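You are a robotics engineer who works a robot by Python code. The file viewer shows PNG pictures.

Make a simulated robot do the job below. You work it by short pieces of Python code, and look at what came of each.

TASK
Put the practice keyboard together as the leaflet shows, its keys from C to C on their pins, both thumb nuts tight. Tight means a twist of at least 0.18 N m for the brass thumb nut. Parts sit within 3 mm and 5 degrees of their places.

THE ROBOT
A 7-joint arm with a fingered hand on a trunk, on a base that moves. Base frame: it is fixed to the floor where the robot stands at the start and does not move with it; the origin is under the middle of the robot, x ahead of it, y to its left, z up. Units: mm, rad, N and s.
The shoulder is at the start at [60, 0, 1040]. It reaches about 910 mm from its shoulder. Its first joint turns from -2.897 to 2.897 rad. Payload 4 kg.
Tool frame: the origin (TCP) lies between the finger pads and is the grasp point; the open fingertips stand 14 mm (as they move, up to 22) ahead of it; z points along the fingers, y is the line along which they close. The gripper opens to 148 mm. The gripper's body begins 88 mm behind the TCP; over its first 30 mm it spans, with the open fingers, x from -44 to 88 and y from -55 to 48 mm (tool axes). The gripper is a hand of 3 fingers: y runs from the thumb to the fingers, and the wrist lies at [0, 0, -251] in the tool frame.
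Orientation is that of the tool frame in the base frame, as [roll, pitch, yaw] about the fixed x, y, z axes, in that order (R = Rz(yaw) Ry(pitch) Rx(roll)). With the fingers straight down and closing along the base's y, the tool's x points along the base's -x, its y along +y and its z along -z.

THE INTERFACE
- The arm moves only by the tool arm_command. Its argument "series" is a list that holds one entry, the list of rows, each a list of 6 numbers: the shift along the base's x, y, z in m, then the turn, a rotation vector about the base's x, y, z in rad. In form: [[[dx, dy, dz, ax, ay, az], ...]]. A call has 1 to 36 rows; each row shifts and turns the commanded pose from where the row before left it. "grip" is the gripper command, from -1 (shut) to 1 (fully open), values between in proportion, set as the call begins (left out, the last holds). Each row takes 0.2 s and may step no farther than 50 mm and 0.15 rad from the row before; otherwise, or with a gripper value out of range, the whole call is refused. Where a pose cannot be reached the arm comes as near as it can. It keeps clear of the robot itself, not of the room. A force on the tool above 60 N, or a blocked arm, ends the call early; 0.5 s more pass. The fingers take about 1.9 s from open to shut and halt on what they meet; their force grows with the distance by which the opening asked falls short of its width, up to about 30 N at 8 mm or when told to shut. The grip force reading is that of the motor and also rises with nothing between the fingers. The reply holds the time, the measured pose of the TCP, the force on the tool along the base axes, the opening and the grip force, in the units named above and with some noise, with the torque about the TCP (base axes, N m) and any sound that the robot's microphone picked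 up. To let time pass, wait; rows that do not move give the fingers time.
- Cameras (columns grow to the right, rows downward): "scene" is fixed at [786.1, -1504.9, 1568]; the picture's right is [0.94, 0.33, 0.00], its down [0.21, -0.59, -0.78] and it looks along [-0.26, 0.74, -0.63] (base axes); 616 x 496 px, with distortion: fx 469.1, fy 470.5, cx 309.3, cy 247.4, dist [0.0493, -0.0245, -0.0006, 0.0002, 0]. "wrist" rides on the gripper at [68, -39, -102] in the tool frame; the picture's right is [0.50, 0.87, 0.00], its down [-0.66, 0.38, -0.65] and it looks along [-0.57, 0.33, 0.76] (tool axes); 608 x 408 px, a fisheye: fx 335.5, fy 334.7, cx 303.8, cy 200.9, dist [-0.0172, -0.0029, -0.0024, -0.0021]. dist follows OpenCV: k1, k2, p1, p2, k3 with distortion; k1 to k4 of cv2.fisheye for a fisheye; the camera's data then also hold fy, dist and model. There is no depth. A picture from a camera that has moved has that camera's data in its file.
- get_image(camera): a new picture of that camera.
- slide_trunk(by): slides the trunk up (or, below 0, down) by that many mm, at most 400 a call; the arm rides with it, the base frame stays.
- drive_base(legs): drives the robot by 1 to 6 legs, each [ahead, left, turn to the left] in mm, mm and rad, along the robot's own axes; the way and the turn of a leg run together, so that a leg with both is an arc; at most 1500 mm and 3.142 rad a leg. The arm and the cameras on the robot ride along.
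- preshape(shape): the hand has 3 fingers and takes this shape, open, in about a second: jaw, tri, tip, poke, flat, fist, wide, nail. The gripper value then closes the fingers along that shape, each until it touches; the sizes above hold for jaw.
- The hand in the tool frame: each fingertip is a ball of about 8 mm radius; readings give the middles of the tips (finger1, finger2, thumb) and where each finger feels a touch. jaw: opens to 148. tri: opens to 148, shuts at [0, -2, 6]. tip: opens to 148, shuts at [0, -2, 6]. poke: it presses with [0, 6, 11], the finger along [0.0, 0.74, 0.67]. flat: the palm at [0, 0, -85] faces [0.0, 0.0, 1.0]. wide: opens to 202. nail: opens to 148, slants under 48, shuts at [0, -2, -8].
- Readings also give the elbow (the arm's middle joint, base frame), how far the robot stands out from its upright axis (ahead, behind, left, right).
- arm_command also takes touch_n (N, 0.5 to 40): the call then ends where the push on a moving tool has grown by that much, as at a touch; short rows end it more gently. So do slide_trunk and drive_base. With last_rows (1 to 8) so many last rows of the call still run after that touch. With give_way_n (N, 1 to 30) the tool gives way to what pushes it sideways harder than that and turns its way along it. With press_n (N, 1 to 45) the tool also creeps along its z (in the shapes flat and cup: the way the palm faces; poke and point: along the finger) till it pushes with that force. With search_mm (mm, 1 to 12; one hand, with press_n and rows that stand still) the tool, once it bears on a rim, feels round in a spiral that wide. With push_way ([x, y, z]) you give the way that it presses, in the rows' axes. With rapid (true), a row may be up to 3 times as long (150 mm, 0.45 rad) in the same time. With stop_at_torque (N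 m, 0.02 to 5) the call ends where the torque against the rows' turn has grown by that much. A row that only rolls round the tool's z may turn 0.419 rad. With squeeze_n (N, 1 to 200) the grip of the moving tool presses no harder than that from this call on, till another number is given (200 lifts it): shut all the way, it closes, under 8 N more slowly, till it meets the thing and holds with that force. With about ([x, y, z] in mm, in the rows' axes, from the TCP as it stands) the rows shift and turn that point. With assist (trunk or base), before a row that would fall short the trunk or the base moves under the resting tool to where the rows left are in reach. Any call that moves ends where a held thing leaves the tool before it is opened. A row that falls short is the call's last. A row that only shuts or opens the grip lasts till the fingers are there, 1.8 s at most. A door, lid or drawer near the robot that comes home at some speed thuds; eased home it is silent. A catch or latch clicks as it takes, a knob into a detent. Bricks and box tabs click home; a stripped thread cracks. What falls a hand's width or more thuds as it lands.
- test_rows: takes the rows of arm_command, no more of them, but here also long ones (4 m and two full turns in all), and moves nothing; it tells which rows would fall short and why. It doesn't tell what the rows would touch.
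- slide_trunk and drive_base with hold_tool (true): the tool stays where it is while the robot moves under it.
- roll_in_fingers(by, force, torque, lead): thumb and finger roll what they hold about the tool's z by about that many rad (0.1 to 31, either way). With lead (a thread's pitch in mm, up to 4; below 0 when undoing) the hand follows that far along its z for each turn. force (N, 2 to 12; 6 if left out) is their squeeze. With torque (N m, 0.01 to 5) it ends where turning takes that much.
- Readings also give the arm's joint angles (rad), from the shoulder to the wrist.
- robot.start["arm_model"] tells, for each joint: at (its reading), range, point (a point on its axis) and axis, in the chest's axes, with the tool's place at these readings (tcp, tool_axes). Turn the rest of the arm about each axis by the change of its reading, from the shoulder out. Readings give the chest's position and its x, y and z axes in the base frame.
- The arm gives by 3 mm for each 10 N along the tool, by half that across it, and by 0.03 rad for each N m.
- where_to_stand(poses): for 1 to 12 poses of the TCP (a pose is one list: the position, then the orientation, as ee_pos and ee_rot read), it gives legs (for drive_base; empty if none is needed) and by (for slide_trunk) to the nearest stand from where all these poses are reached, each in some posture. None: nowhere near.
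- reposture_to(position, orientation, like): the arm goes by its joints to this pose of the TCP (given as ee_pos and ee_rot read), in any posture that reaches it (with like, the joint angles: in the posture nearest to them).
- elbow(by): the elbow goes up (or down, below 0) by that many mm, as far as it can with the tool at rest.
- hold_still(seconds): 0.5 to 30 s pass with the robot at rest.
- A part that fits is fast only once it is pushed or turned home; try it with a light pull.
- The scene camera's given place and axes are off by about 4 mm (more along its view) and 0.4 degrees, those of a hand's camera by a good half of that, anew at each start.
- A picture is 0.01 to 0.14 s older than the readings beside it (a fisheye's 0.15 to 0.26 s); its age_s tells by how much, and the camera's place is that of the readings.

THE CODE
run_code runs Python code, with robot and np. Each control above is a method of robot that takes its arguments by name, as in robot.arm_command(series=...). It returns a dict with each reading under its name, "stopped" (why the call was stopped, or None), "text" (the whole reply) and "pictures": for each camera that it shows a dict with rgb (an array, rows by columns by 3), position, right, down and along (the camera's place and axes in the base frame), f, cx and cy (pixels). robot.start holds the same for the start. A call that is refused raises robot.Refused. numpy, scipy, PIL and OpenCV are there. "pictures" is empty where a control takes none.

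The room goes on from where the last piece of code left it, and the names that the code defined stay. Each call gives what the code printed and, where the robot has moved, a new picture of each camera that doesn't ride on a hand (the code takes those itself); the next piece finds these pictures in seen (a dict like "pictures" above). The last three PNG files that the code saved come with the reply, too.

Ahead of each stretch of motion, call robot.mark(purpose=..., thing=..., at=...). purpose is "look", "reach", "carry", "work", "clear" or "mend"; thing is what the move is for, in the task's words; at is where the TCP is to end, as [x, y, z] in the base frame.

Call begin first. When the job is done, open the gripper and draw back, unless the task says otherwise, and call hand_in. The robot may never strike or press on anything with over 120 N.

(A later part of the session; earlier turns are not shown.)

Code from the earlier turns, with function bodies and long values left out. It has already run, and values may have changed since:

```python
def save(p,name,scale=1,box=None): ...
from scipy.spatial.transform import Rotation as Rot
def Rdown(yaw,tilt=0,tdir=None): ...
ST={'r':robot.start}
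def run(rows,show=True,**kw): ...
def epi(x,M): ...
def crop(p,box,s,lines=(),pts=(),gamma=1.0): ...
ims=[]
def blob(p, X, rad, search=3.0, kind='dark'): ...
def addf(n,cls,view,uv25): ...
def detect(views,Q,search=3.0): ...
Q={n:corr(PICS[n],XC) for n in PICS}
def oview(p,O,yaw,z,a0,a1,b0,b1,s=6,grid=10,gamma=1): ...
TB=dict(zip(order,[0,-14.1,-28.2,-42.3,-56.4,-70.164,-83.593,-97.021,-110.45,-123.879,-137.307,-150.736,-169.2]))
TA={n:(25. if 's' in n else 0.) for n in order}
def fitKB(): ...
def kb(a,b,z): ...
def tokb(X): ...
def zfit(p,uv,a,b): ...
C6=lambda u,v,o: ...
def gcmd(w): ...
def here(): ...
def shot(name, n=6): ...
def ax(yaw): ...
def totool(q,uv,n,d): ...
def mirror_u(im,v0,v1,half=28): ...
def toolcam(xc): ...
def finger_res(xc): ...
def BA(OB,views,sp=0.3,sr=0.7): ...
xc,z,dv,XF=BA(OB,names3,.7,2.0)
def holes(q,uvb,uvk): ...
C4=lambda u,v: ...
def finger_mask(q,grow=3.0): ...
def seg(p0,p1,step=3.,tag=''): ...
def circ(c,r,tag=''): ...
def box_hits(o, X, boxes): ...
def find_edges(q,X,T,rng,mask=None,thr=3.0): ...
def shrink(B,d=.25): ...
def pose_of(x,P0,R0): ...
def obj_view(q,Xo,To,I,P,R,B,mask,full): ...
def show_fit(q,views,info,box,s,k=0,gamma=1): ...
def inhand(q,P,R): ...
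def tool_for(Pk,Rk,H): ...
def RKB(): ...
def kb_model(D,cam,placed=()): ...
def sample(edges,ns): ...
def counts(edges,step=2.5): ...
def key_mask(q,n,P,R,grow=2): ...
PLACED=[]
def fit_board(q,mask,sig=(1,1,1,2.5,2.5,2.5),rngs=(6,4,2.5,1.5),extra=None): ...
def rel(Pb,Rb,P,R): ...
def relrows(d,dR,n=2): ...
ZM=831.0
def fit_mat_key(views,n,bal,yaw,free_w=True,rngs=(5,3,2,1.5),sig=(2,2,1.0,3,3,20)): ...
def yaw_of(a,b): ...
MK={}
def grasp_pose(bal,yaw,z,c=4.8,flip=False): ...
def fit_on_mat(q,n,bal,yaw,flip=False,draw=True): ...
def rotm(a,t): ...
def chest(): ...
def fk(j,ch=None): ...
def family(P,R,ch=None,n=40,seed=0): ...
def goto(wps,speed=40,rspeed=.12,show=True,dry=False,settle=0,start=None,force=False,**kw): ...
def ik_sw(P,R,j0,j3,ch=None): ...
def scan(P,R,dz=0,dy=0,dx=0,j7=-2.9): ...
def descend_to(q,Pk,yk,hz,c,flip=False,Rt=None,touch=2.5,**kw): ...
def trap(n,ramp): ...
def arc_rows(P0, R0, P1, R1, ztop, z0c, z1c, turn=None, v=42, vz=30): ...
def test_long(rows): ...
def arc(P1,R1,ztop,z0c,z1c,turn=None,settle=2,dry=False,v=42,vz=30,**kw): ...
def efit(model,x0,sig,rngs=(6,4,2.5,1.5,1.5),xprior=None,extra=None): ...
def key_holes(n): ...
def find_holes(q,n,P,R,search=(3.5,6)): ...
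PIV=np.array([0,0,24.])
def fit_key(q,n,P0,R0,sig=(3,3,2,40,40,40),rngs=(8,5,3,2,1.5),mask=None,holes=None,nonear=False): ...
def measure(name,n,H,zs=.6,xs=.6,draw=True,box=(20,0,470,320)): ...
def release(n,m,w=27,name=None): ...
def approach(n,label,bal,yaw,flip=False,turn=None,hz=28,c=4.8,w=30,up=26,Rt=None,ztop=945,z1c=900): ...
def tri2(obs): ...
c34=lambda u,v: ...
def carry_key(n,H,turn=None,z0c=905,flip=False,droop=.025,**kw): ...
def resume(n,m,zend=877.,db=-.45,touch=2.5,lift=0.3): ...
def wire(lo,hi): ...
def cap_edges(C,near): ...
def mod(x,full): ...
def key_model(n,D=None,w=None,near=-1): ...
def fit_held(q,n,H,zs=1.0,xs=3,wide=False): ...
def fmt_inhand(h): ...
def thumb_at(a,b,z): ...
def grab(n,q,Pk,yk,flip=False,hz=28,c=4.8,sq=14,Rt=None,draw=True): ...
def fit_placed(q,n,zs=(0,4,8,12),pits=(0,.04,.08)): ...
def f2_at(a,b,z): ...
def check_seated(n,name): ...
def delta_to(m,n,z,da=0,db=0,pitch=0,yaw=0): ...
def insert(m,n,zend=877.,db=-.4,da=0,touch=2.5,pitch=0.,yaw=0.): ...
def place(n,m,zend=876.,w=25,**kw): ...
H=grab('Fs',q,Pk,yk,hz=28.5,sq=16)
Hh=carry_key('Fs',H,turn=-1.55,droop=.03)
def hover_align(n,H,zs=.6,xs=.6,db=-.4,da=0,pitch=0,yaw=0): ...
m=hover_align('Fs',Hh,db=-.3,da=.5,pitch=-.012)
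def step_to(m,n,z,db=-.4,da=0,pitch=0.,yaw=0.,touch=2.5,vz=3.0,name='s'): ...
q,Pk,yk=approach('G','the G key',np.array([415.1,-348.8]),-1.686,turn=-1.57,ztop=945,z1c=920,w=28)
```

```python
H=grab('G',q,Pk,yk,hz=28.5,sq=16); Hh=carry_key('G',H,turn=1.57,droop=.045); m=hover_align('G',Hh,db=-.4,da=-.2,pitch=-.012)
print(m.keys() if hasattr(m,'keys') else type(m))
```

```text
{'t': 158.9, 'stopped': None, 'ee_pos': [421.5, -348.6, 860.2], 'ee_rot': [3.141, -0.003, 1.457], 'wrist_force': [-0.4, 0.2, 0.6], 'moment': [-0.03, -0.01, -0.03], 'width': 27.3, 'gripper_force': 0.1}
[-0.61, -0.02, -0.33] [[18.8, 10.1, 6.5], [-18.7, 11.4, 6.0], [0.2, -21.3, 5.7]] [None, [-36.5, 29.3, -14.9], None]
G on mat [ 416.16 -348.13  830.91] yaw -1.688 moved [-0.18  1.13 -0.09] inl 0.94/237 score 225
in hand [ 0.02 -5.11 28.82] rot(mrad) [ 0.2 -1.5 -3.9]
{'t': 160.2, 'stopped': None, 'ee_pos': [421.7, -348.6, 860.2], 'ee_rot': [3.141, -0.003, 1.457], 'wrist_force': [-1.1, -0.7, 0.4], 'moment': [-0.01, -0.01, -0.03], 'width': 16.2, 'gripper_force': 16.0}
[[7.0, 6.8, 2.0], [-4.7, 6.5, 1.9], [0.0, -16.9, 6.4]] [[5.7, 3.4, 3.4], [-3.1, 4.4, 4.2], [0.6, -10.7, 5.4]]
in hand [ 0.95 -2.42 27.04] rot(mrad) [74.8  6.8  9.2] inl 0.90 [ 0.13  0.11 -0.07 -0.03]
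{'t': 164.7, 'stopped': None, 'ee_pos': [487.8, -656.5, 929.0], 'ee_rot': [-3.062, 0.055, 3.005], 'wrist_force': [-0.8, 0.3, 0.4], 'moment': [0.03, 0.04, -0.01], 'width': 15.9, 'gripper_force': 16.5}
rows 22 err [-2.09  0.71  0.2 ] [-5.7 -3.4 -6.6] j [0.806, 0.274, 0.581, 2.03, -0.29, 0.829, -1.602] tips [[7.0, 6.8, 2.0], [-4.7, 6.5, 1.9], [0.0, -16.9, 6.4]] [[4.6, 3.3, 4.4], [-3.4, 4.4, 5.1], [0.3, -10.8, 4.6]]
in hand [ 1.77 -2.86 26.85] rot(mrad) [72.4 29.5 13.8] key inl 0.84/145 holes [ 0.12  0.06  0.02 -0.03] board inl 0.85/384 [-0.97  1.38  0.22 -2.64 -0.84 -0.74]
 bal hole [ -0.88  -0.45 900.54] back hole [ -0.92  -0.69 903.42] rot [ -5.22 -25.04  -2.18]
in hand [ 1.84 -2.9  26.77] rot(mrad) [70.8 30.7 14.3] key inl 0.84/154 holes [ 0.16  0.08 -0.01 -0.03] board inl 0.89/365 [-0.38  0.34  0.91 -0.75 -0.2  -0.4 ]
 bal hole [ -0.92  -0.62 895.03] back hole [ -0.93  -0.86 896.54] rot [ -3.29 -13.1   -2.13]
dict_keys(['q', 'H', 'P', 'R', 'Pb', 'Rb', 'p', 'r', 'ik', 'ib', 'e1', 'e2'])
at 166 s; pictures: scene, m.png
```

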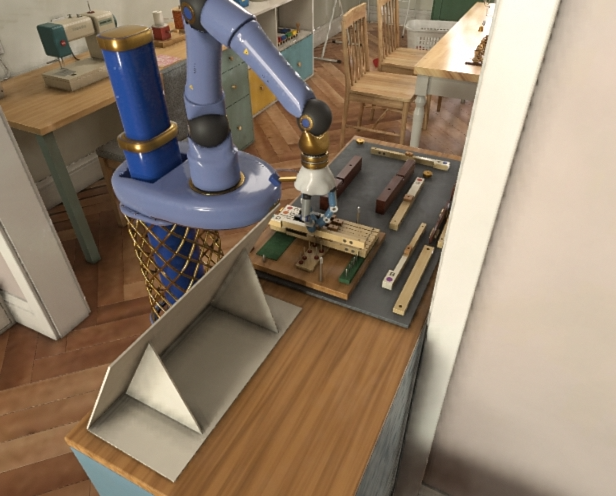

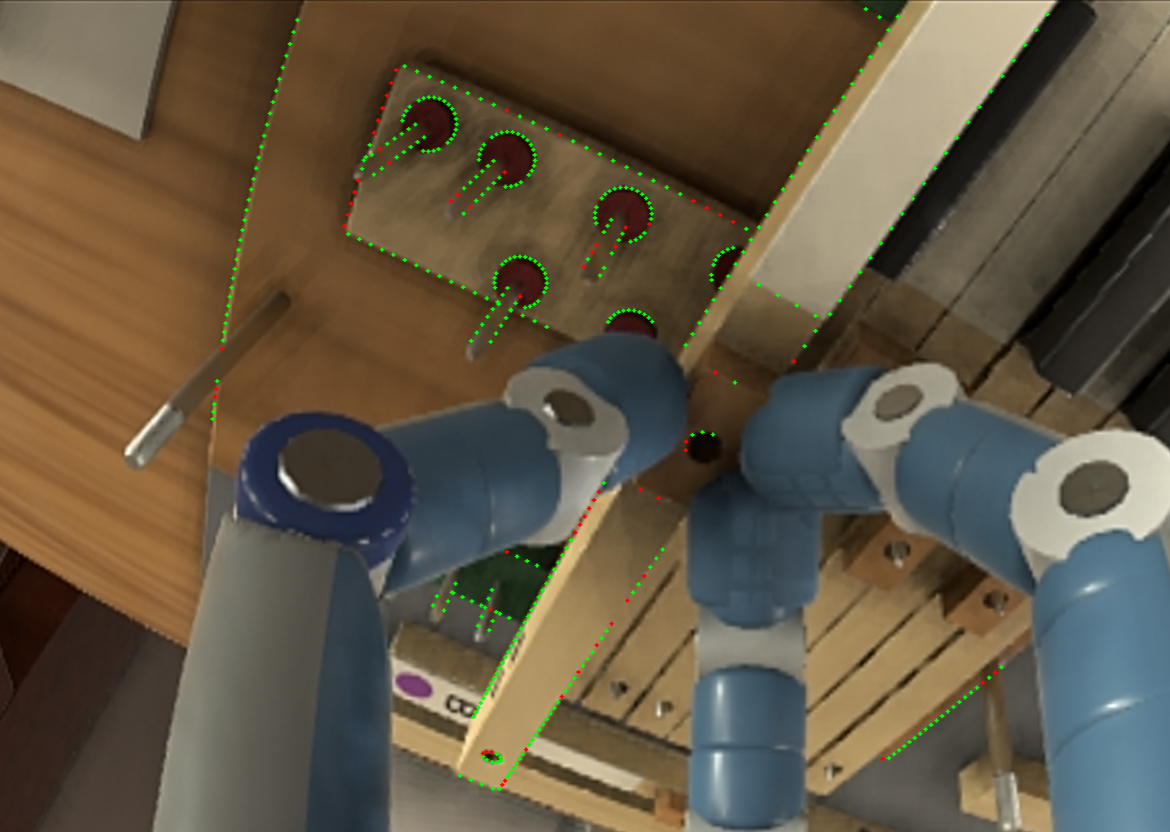

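```python
place('G',m,zend=876,db=-.4,da=-.2,pitch=-.012); print(PLACED)
```

```text
force [0.18, 0.2, -0.72] [-1.3, 0.1, 0.2] touch [[2.8, 3.6, 5.2], [-3.3, 3.3, 4.6], [0.2, -10.9, 4.9]]
in hand [ 1.95 -3.34 26.56] rot(mrad) [78.8 35.  11.5] key inl 0.84/152 holes [ 0.26  0.14 -0.12 -0.05] board inl 0.84/355 [-0.53  0.92 -0.15 -0.81 -1.02 -0.51]
 bal hole [  0.05  -0.68 889.28] back hole [  0.04  -1.14 890.29] rot [ 5.07 -8.84 -3.93]
force [0.11, 0.37, -0.46] [0.8, 0.2, -0.4] touch [None, [-3.0, 3.2, 4.5], [0.3, -13.2, 4.5]]
in hand [ 2.53 -3.96 26.54] rot(mrad) [75.9 46.4 26. ] key inl 0.88/154 holes [ 0.23  0.17 -0.05  0.01] board inl 0.86/266 [-0.25  0.53  0.62 -1.04 -0.32 -0.57]
 bal hole [ -0.24  -0.7  875.94] back hole [ -0.25   0.48 875.63] rot [ 1.93  2.65 10.27]
front z 876.2780586910688
{'t': 170.0, 'stopped': None, 'ee_pos': [491.4, -658.5, 903.0], 'ee_rot': [-3.067, 0.046, 3.007], 'wrist_force': [-0.2, -0.6, 0.3], 'moment': [-0.02, 0.0, 0.02], 'width': 24.2, 'gripper_force': 0.0}
[[14.7, 9.5, 3.9], [-14.4, 9.9, 4.9], [0.2, -20.4, 5.6]] None []
G seat offset [-0.49 -0.14  0.25] rot [0.32 0.03 4.56] inl 0.92/174 front [-130.49   -0.74    0.25] back [-0.49  0.38  0.24]
['C', 'Cs', 'D', 'Ds', 'E', 'F', 'Fs', 'G']
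at 170 s; pictures: scene, m.png, r.png
```

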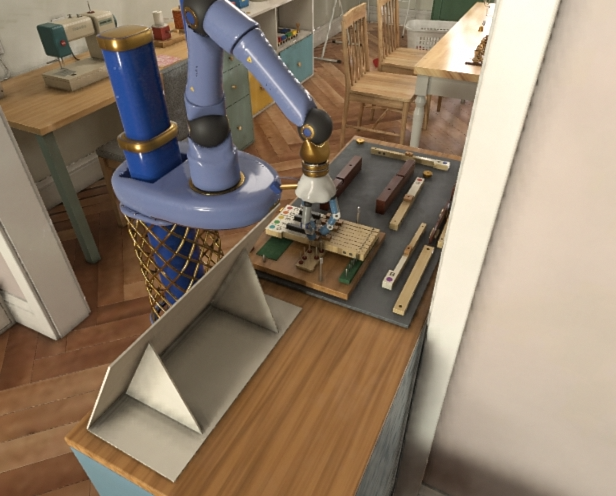

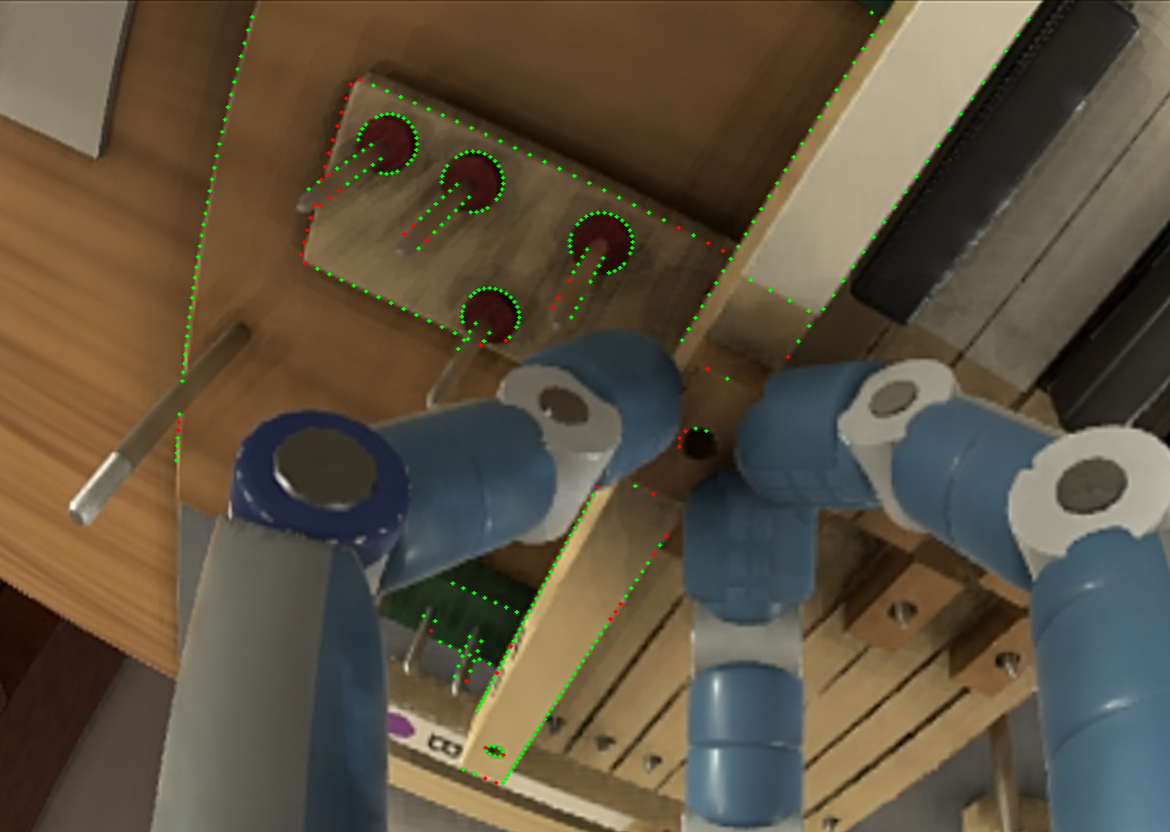

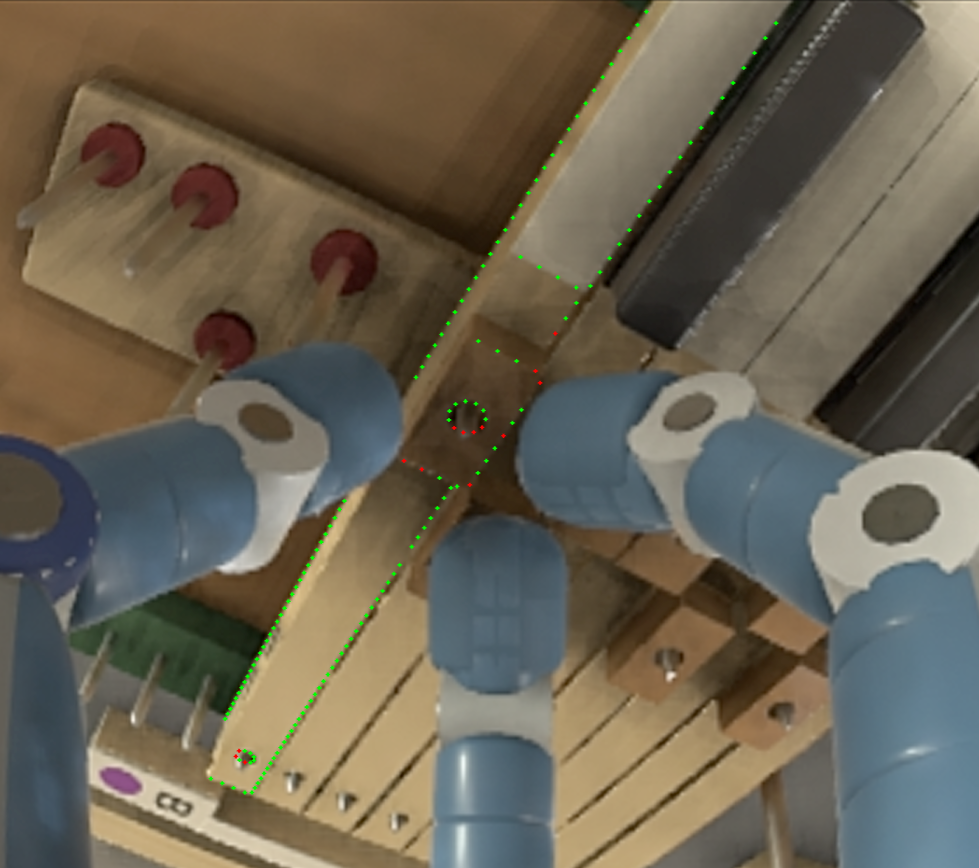

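```python
import inspect
print(list(Q.keys()))
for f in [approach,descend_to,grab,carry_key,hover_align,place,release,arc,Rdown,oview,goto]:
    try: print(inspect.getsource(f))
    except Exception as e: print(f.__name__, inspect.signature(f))
print(MK)
```

```text
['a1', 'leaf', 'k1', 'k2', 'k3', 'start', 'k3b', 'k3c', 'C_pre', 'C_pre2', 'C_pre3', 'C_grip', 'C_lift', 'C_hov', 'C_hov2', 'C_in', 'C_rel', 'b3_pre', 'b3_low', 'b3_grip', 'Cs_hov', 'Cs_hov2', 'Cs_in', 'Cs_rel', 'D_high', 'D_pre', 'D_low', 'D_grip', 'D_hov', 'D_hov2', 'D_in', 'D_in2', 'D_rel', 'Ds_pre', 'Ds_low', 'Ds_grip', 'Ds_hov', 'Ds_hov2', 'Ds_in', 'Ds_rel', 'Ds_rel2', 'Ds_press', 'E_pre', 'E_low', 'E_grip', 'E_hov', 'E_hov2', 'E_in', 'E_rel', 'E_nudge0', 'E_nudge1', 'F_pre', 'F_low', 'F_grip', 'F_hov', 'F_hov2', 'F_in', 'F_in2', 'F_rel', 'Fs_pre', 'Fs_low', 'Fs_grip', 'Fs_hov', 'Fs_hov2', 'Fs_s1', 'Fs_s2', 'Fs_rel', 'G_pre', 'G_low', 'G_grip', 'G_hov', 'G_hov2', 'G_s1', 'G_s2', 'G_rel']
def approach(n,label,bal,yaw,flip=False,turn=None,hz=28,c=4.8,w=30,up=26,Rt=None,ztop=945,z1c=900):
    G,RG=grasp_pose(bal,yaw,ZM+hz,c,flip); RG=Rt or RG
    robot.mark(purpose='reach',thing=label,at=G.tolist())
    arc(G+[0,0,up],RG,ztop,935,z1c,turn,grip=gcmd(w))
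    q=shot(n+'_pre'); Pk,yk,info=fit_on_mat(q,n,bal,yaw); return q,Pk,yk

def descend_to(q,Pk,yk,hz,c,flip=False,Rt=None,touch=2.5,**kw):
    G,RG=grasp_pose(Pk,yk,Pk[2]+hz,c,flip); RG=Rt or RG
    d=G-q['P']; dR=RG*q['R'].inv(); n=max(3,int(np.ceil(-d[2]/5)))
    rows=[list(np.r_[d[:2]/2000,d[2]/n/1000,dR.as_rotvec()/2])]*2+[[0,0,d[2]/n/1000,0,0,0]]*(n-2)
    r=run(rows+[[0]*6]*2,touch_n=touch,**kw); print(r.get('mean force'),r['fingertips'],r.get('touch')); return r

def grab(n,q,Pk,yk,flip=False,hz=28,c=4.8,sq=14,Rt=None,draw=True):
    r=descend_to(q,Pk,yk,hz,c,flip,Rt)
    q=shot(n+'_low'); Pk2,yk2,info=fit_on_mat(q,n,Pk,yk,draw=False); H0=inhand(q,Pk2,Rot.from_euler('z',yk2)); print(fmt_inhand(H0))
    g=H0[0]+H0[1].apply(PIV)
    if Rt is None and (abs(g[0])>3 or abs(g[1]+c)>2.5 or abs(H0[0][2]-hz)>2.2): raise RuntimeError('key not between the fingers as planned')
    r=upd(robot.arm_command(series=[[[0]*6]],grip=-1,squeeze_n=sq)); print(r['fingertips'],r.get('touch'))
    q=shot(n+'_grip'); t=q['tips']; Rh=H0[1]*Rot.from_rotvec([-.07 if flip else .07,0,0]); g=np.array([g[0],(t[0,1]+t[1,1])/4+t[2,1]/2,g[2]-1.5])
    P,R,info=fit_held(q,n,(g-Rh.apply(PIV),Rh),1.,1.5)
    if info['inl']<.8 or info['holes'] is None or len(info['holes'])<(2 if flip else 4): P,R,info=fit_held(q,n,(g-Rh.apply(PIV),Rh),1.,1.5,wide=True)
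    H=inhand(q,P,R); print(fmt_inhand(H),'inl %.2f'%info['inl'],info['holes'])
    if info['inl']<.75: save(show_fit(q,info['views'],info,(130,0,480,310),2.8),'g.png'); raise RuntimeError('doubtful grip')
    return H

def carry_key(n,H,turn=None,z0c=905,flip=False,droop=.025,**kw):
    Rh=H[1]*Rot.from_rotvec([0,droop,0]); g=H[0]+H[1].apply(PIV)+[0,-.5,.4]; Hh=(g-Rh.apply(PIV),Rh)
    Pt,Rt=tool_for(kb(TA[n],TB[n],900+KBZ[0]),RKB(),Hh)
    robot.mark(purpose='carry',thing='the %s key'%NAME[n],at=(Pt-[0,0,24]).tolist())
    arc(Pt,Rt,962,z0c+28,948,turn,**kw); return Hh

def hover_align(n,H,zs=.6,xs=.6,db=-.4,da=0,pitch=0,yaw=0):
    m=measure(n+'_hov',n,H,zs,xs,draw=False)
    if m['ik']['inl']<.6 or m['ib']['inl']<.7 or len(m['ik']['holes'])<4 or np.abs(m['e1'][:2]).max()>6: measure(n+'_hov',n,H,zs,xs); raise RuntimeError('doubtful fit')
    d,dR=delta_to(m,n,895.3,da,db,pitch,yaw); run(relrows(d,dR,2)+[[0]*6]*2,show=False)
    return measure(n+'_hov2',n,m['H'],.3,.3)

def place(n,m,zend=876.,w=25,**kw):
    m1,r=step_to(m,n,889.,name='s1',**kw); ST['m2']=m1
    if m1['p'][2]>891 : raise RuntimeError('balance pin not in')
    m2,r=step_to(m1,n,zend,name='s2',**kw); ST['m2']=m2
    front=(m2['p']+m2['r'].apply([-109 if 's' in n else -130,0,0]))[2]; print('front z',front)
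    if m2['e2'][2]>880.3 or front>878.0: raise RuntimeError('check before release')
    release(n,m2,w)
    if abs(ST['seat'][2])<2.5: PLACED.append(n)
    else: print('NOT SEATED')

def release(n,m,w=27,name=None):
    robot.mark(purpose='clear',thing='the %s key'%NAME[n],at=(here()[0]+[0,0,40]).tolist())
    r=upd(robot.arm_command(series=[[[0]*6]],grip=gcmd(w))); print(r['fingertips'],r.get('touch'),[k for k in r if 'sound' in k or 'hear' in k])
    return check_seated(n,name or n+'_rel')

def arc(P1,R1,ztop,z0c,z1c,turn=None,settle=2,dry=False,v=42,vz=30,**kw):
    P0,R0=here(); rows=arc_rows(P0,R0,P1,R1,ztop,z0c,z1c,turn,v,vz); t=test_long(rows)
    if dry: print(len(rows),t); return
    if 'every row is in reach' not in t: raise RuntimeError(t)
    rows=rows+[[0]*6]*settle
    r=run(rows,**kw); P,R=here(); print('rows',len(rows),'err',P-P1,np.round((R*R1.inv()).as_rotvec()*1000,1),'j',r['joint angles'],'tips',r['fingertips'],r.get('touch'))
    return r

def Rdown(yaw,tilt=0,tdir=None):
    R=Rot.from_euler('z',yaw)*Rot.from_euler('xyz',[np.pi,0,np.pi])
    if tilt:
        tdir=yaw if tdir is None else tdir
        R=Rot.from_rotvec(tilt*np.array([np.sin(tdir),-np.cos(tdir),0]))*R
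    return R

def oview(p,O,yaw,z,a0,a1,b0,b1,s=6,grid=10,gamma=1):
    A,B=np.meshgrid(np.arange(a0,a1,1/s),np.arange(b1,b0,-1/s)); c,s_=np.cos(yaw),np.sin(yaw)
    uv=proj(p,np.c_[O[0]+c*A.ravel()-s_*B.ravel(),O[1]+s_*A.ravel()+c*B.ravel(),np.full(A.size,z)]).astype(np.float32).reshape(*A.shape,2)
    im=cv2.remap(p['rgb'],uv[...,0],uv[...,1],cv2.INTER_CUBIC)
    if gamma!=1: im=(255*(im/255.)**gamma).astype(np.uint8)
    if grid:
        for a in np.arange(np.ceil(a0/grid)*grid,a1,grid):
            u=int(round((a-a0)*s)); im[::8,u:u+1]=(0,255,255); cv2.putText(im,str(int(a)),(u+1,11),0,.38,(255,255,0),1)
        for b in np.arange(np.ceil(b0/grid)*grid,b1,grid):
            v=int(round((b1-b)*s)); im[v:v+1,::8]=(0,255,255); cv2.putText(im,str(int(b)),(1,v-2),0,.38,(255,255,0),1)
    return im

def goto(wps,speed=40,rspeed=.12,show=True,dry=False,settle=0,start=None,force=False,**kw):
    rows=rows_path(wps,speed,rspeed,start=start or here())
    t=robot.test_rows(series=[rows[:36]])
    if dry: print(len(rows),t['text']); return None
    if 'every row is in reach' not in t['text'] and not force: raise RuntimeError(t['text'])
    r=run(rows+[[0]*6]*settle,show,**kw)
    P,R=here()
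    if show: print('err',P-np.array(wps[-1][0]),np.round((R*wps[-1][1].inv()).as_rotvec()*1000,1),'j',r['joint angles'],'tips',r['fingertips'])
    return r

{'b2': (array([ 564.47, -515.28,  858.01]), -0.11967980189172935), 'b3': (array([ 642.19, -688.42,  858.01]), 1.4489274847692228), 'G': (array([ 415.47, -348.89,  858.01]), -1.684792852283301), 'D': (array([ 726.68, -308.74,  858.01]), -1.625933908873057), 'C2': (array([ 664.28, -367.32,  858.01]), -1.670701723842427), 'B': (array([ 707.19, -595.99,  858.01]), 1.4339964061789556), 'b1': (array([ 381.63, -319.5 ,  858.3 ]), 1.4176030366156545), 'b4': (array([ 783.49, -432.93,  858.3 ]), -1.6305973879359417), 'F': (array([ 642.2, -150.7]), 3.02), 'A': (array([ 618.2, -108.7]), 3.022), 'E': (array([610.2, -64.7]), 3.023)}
at 170 s; pictures: none, as the robot has not moved
```

```python
for nm in ['D_high','D_pre','k2','k3c','F_pre']:
    print(nm,Q[nm]['position'],Q[nm]['P'])
ims=[]
for nm in ['D_high','k2','k3c']:
    ims.append(oview(Q[nm],(780,-400),-1.68,850,-340,260,-90,80,s=2.2,grid=20,gamma=.8))
save(np.vstack(ims),'a.png')
save(crop(Q['D_high'],(0,0,608,408),2.2),'b.png')
save(crop(Q['k2'],(0,0,608,408),2.2),'c.png')
```

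```text
D_high [ 698.09 -238.92 1062.8 ] [ 732.23 -308.35  960.25]
D_pre [ 698.77 -239.55  984.2 ] [ 731.95 -309.15  881.45]
Traceback (most recent call last):
  File "code91", line 2, in <module>
    print(nm,Q[nm]['position'],Q[nm]['P'])
                               ~~~~~^^^^^
KeyError: 'P'
at 170 s; pictures: none, as the robot has not moved
```

```python
for nm in ['D_high','D_pre','k2','k3c','F_pre']:
    print(nm,Q[nm]['position'])
ims=[]
for nm in ['D_high','k2','k3c']:
    ims.append(oview(Q[nm],(780,-400),-1.68,850,-340,260,-90,80,s=2.2,grid=20,gamma=.8))
save(np.vstack(ims),'a.png')
save(crop(Q['D_high'],(0,0,608,408),2.2),'b.png')
save(crop(Q['k2'],(0,0,608,408),2.2),'c.png')
```

```text
D_high [ 698.09 -238.92 1062.8 ]
D_pre [ 698.77 -239.55  984.2 ]
k2 [ 430.41 -648.75 1093.21]
k3c [ 525.3  -504.42 1093.29]
F_pre [ 714.06 -125.87  988.3 ]
at 170 s; pictures: a.png, b.png, c.png
```

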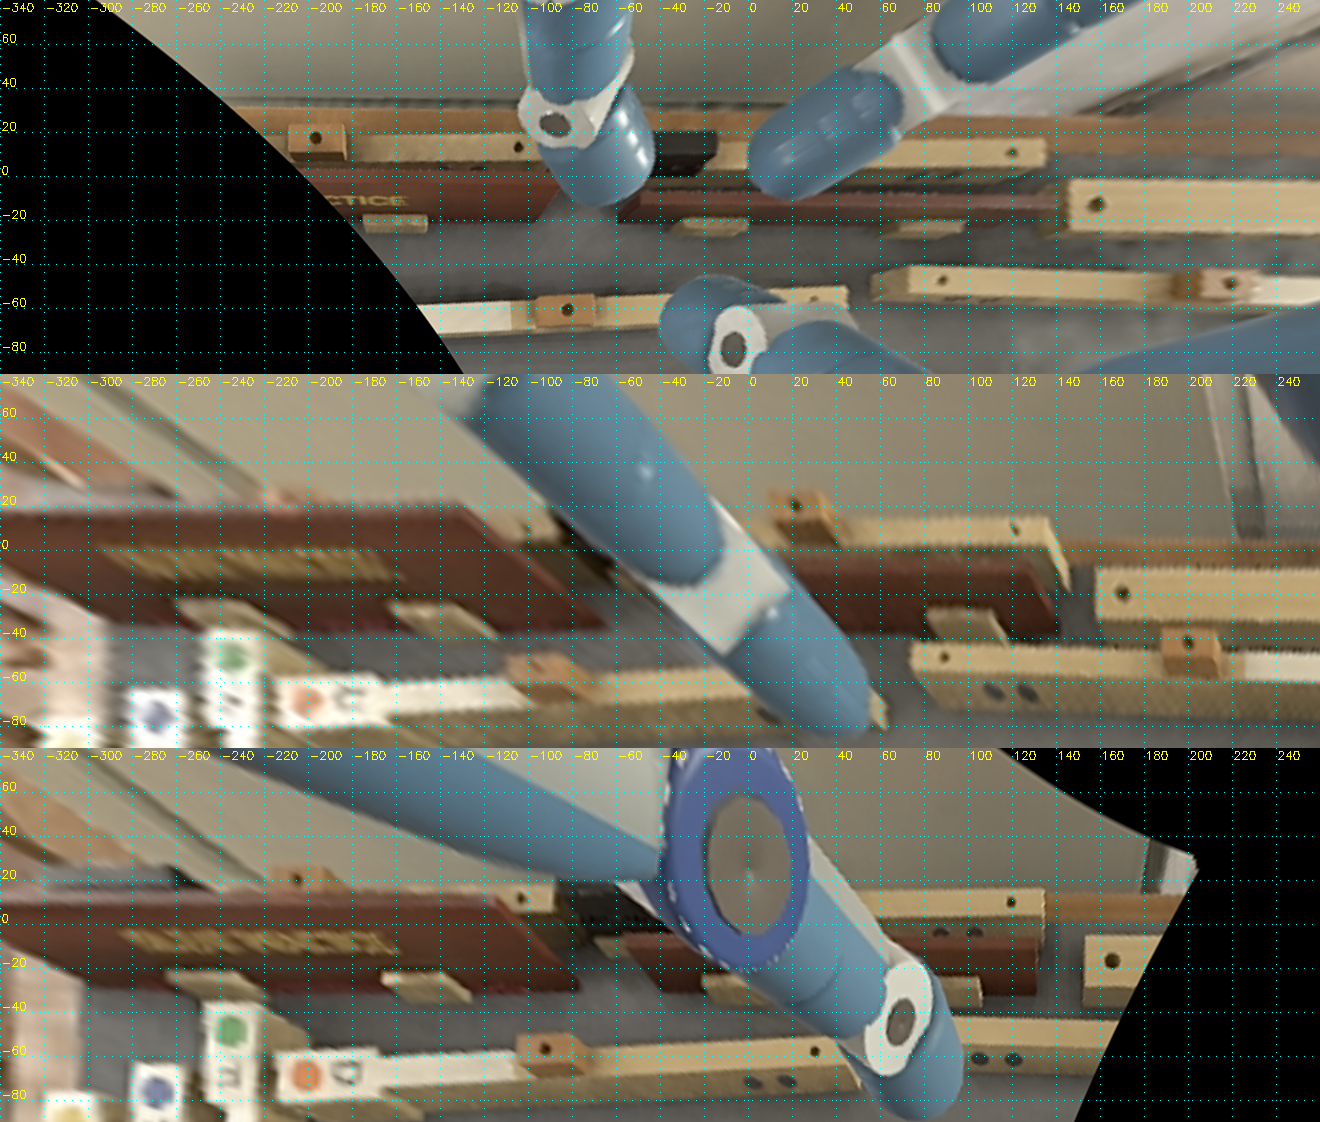

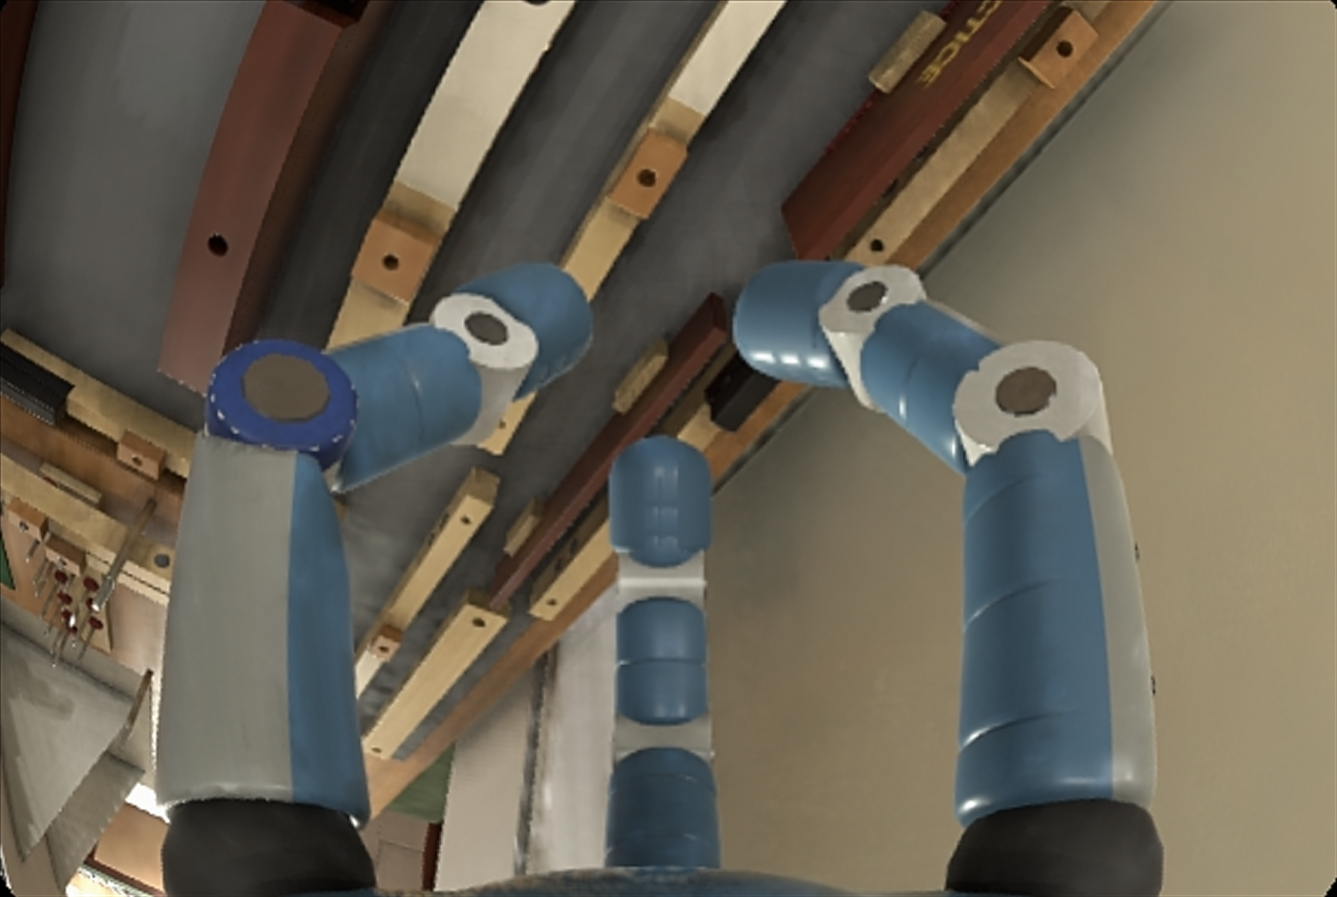

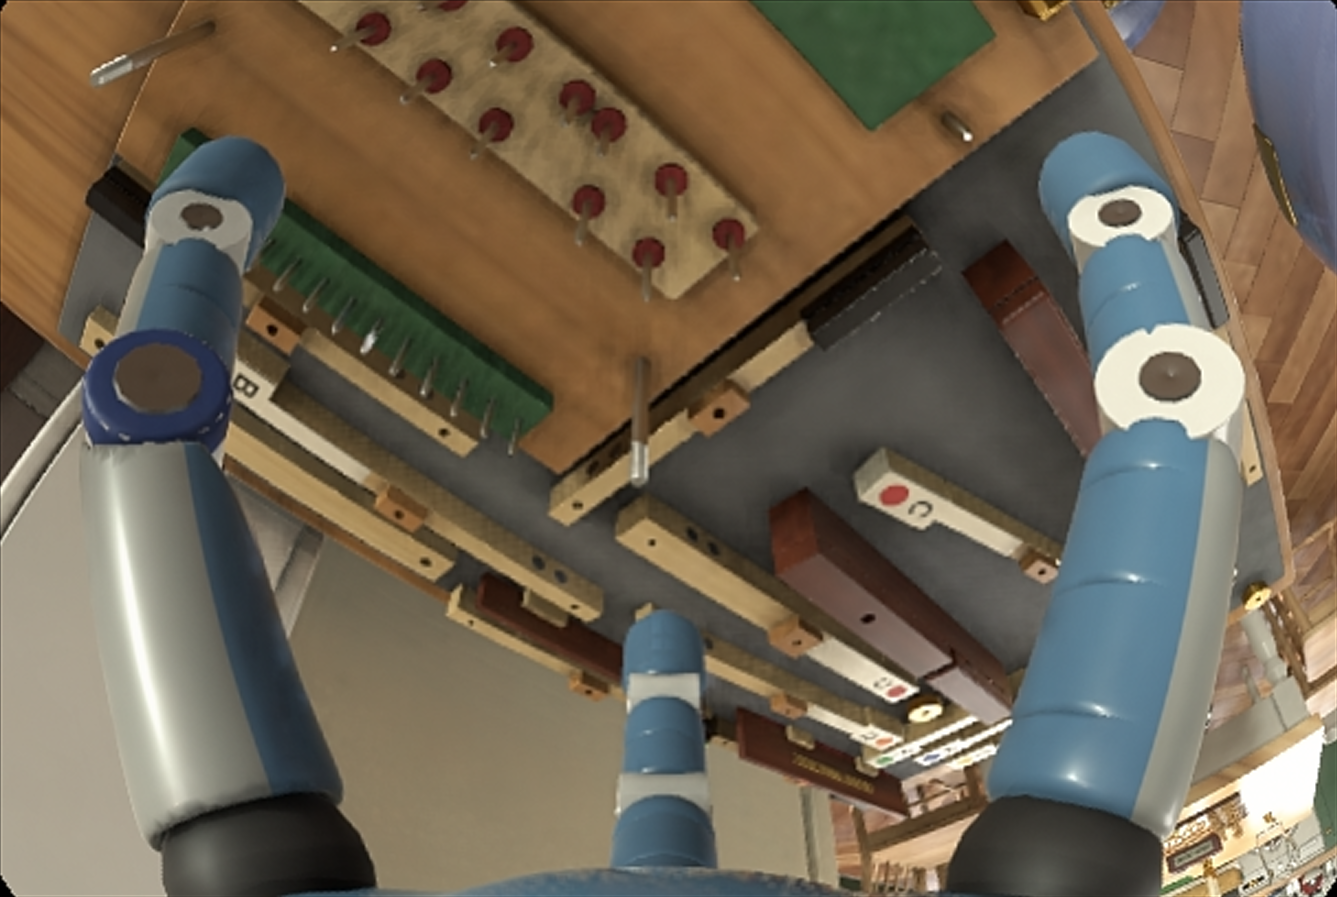

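```python
print(PIV,ZM)
bal4=np.array([785,-431.]); y4=-1.66
def pinch_pose(bal,yaw,tilt,off=-2.,zc=26.2,z0=None):
    R=Rdown(yaw,tilt,yaw+np.pi/2); b=np.array([-np.sin(yaw),np.cos(yaw),0])
    mid=np.array([bal[0],bal[1],(z0 or ZM)+zc])+off*b
    return mid-R.apply([0,10.7,6.]),R
for tl in [0,.03,.05,.07]:
    G,RG=pinch_pose(bal4,y4,tl); print(tl,G,RG.apply([0,0,1]))
    arc(G+[0,0,26],RG,945,935,900,-1.53,dry=True)
```

```text
[ 0.  0. 24.] 831.0
0 [ 772.35 -429.87  863.2 ] [ 0. -0. -1.]
17 every row is in reach
fingertips at the last pose, as now bent (base frame): [[781.0, -415.0, 884.0], [780.0, -445.0, 884.0], [751.0, -428.0, 883.0]]
0.03 [ 772.18 -429.85  862.88] [ 0.03 -0.   -1.  ]
17 every row is in reach
fingertips at the last pose, as now bent (base frame): [[781.0, -415.0, 884.0], [780.0, -445.0, 884.0], [751.0, -428.0, 882.0]]
0.05 [ 772.07 -429.84  862.66] [ 0.05 -0.   -1.  ]
17 every row is in reach
fingertips at the last pose, as now bent (base frame): [[782.0, -415.0, 884.0], [780.0, -445.0, 884.0], [751.0, -428.0, 881.0]]
0.07 [ 771.96 -429.83  862.44] [ 0.07 -0.01 -1.  ]
17 every row is in reach
fingertips at the last pose, as now bent (base frame): [[782.0, -415.0, 884.0], [780.0, -445.0, 884.0], [752.0, -428.0, 881.0]]
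at 170 s; pictures: scene
```

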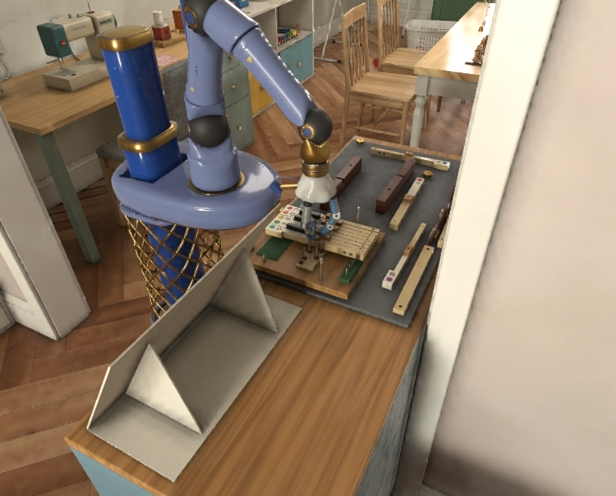

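```python
G,RG=pinch_pose(bal4,y4,.04)
robot.mark(purpose='reach',thing='the G# key',at=G.tolist())
arc(G+[0,0,26],RG,948,935,905,-1.53,grip=gcmd(30))
q=shot('Gs_pre'); Pk,yk,info=fit_on_mat(q,'Gs',bal4,y4)
save(crop(q,(130,0,480,310),3.5,gamma=.8),'a.png')
```

```text
{'t': 174.0, 'stopped': None, 'ee_pos': [771.2, -427.6, 887.2], 'ee_rot': [3.102, -0.002, 1.484], 'wrist_force': [-0.6, -0.4, -0.3], 'moment': [0.03, 0.02, 0.01], 'width': 29.6, 'gripper_force': 0.0}
rows 19 err [-0.64  2.23 -1.25] [1.9 1.4 2.2] j [-0.117, 1.105, 0.255, 0.654, -0.239, 1.361, 0.25] tips [[20.7, 11.1, 6.0], [-19.9, 12.2, 6.1], [0.1, -21.4, 6.1]] None
Gs on mat [ 787.38 -430.99  831.04] yaw -1.670 moved [2.38 0.01 0.04] inl 0.94/213 score 201
at 174 s; pictures: scene, m.png, a.png
```

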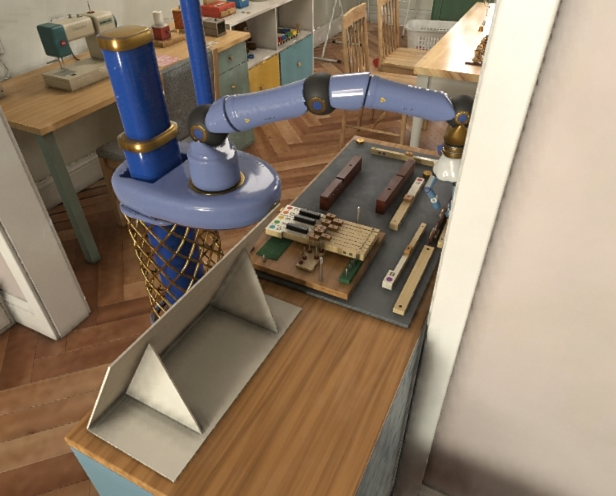

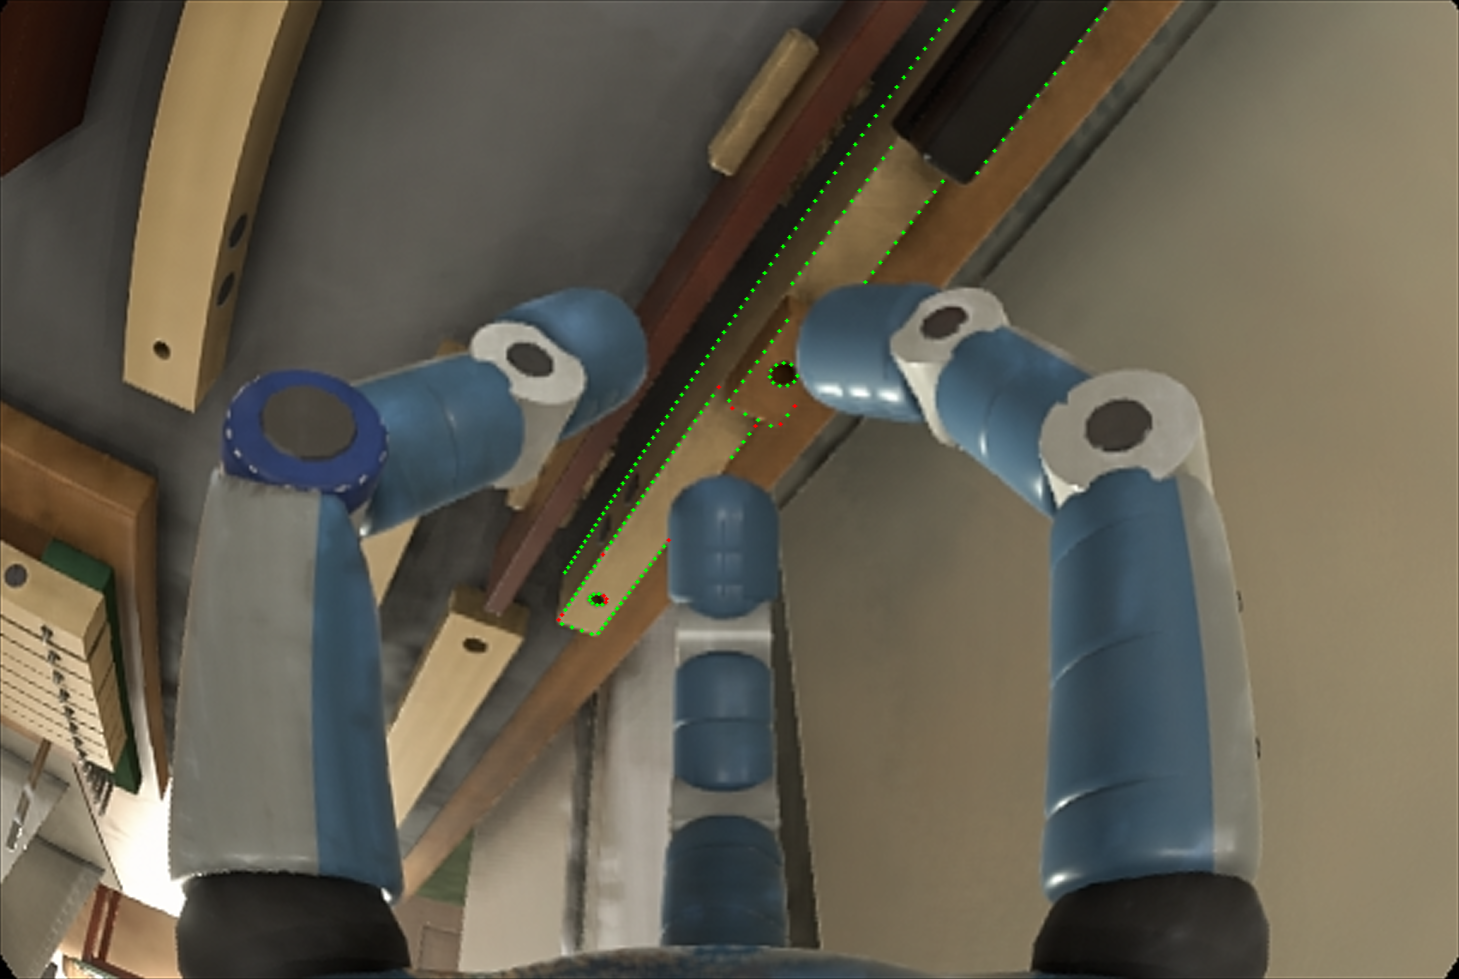

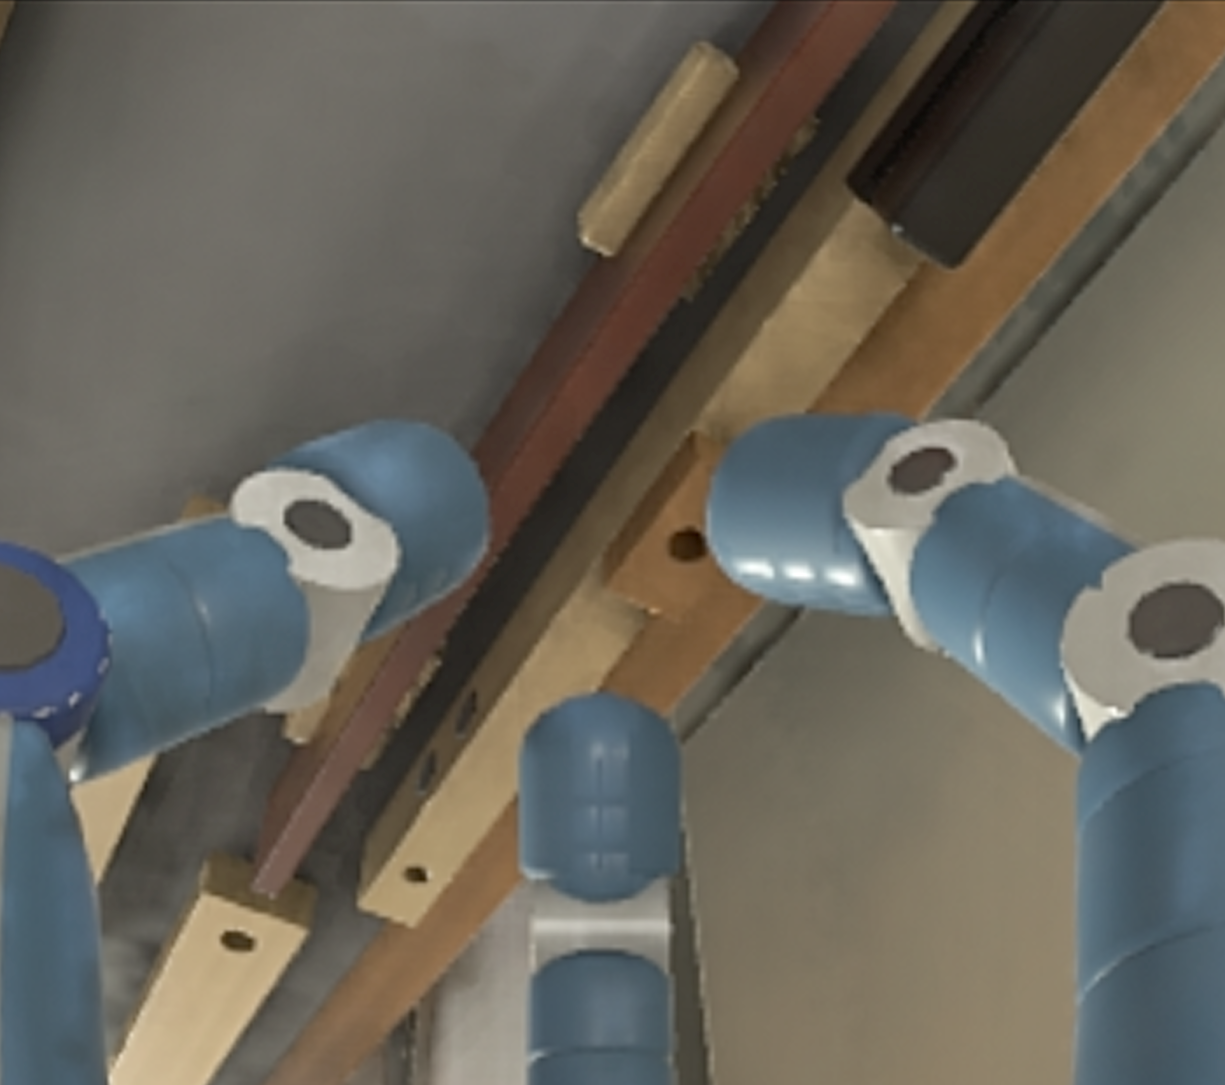

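```python
ims=[oview(q,Pk,yk,z,-70,120,-45,25,s=7,grid=5 if z==853 else 10,gamma=.7) for z in (853,831)]
save(np.vstack(ims),'a.png')
```

```text
at 174 s; pictures: a.png
```

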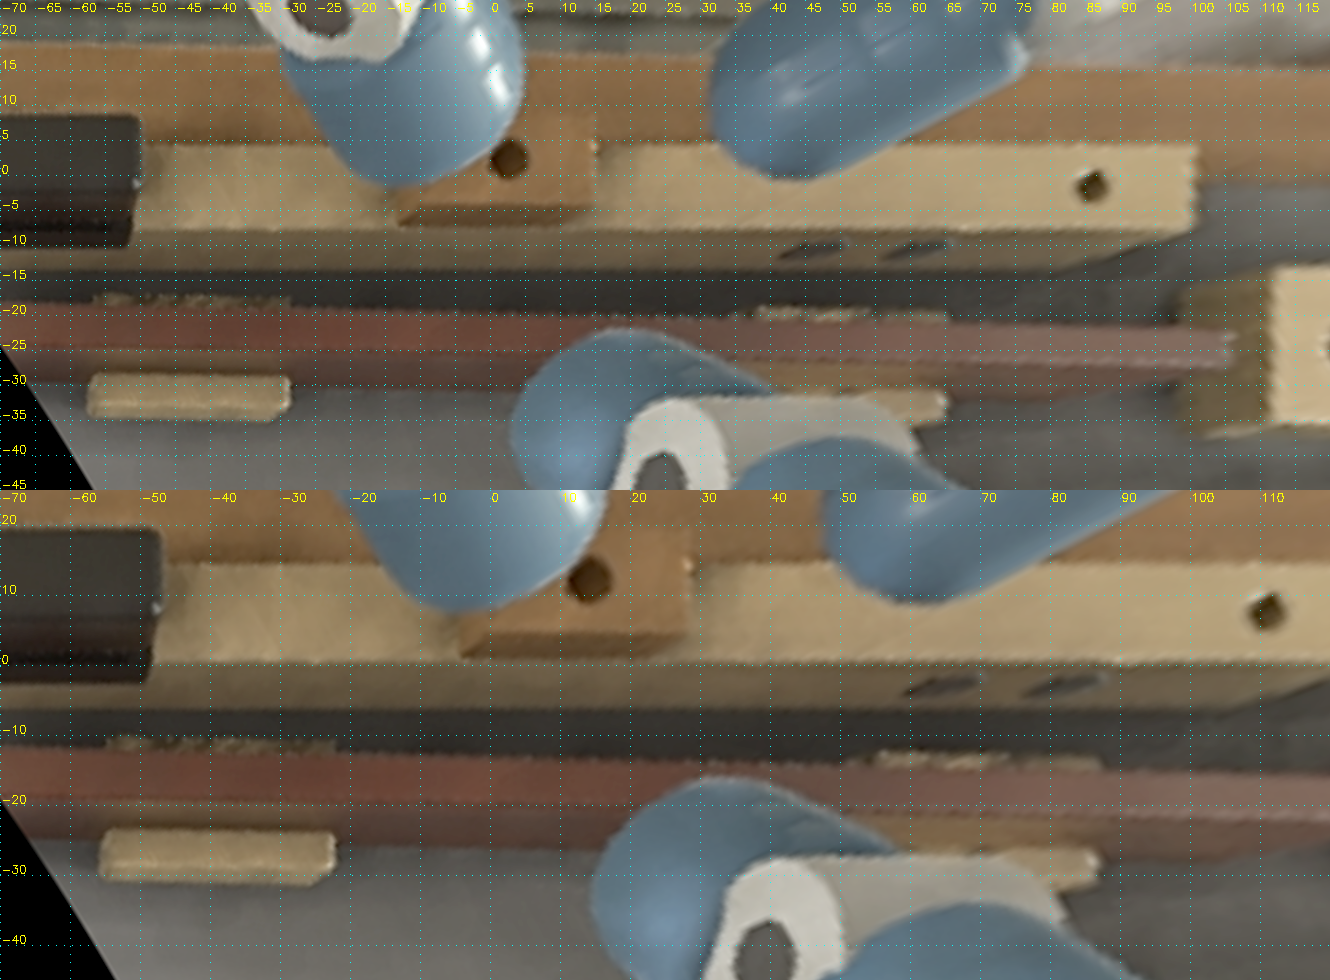

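```python
def move_to(q,G,RG,step=5,touch=2.5,nxy=2,settle=2,**kw):
    d=G-q['P']; dR=RG*q['R'].inv(); n=max(nxy+1,int(np.ceil(abs(d[2])/step)))
    rows=[list(np.r_[d[:2]/nxy/1000,d[2]/n/1000,dR.as_rotvec()/nxy])]*nxy+[[0,0,d[2]/n/1000,0,0,0]]*(n-nxy)
    if touch: kw['touch_n']=touch
    r=run(rows+[[0]*6]*settle,**kw); print(r.get('mean force'),r['fingertips'],r.get('touch')); return r
G,RG=pinch_pose(Pk,yk,.04,off=-3.4,zc=26.0,z0=Pk[2])
r=move_to(q,G,RG,touch=2,grip=gcmd(35))
q=shot('Gs_low'); Pk2,yk2,info=fit_on_mat(q,'Gs',Pk,yk)
Rk=Rot.from_euler('z',yk2); print('tips in key frame',np.round(Rk.inv().apply(q['P']+q['R'].apply(q['tips'])-Pk2),1))
```

```text
{'t': 175.6, 'stopped': None, 'ee_pos': [772.8, -430.8, 863.0], 'ee_rot': [3.103, -0.002, 1.476], 'wrist_force': [-1.9, 1.1, 0.6], 'moment': [0.01, 0.01, -0.01], 'width': 34.7, 'gripper_force': 0.1}
[-0.06, -0.26, -0.26] [[22.2, 11.8, 6.3], [-21.8, 13.6, 5.7], [0.1, -25.1, 6.1]] None
Gs on mat [ 787.54 -430.57  831.04] yaw -1.670 moved [0.16 0.43 0.04] inl 0.91/197 score 175
tips in key frame [[-20.6  -2.4  26.3]
 [ 23.4  -0.5  26.9]
 [  1.7 -39.2  25. ]]
at 176 s; pictures: scene, m.png
```

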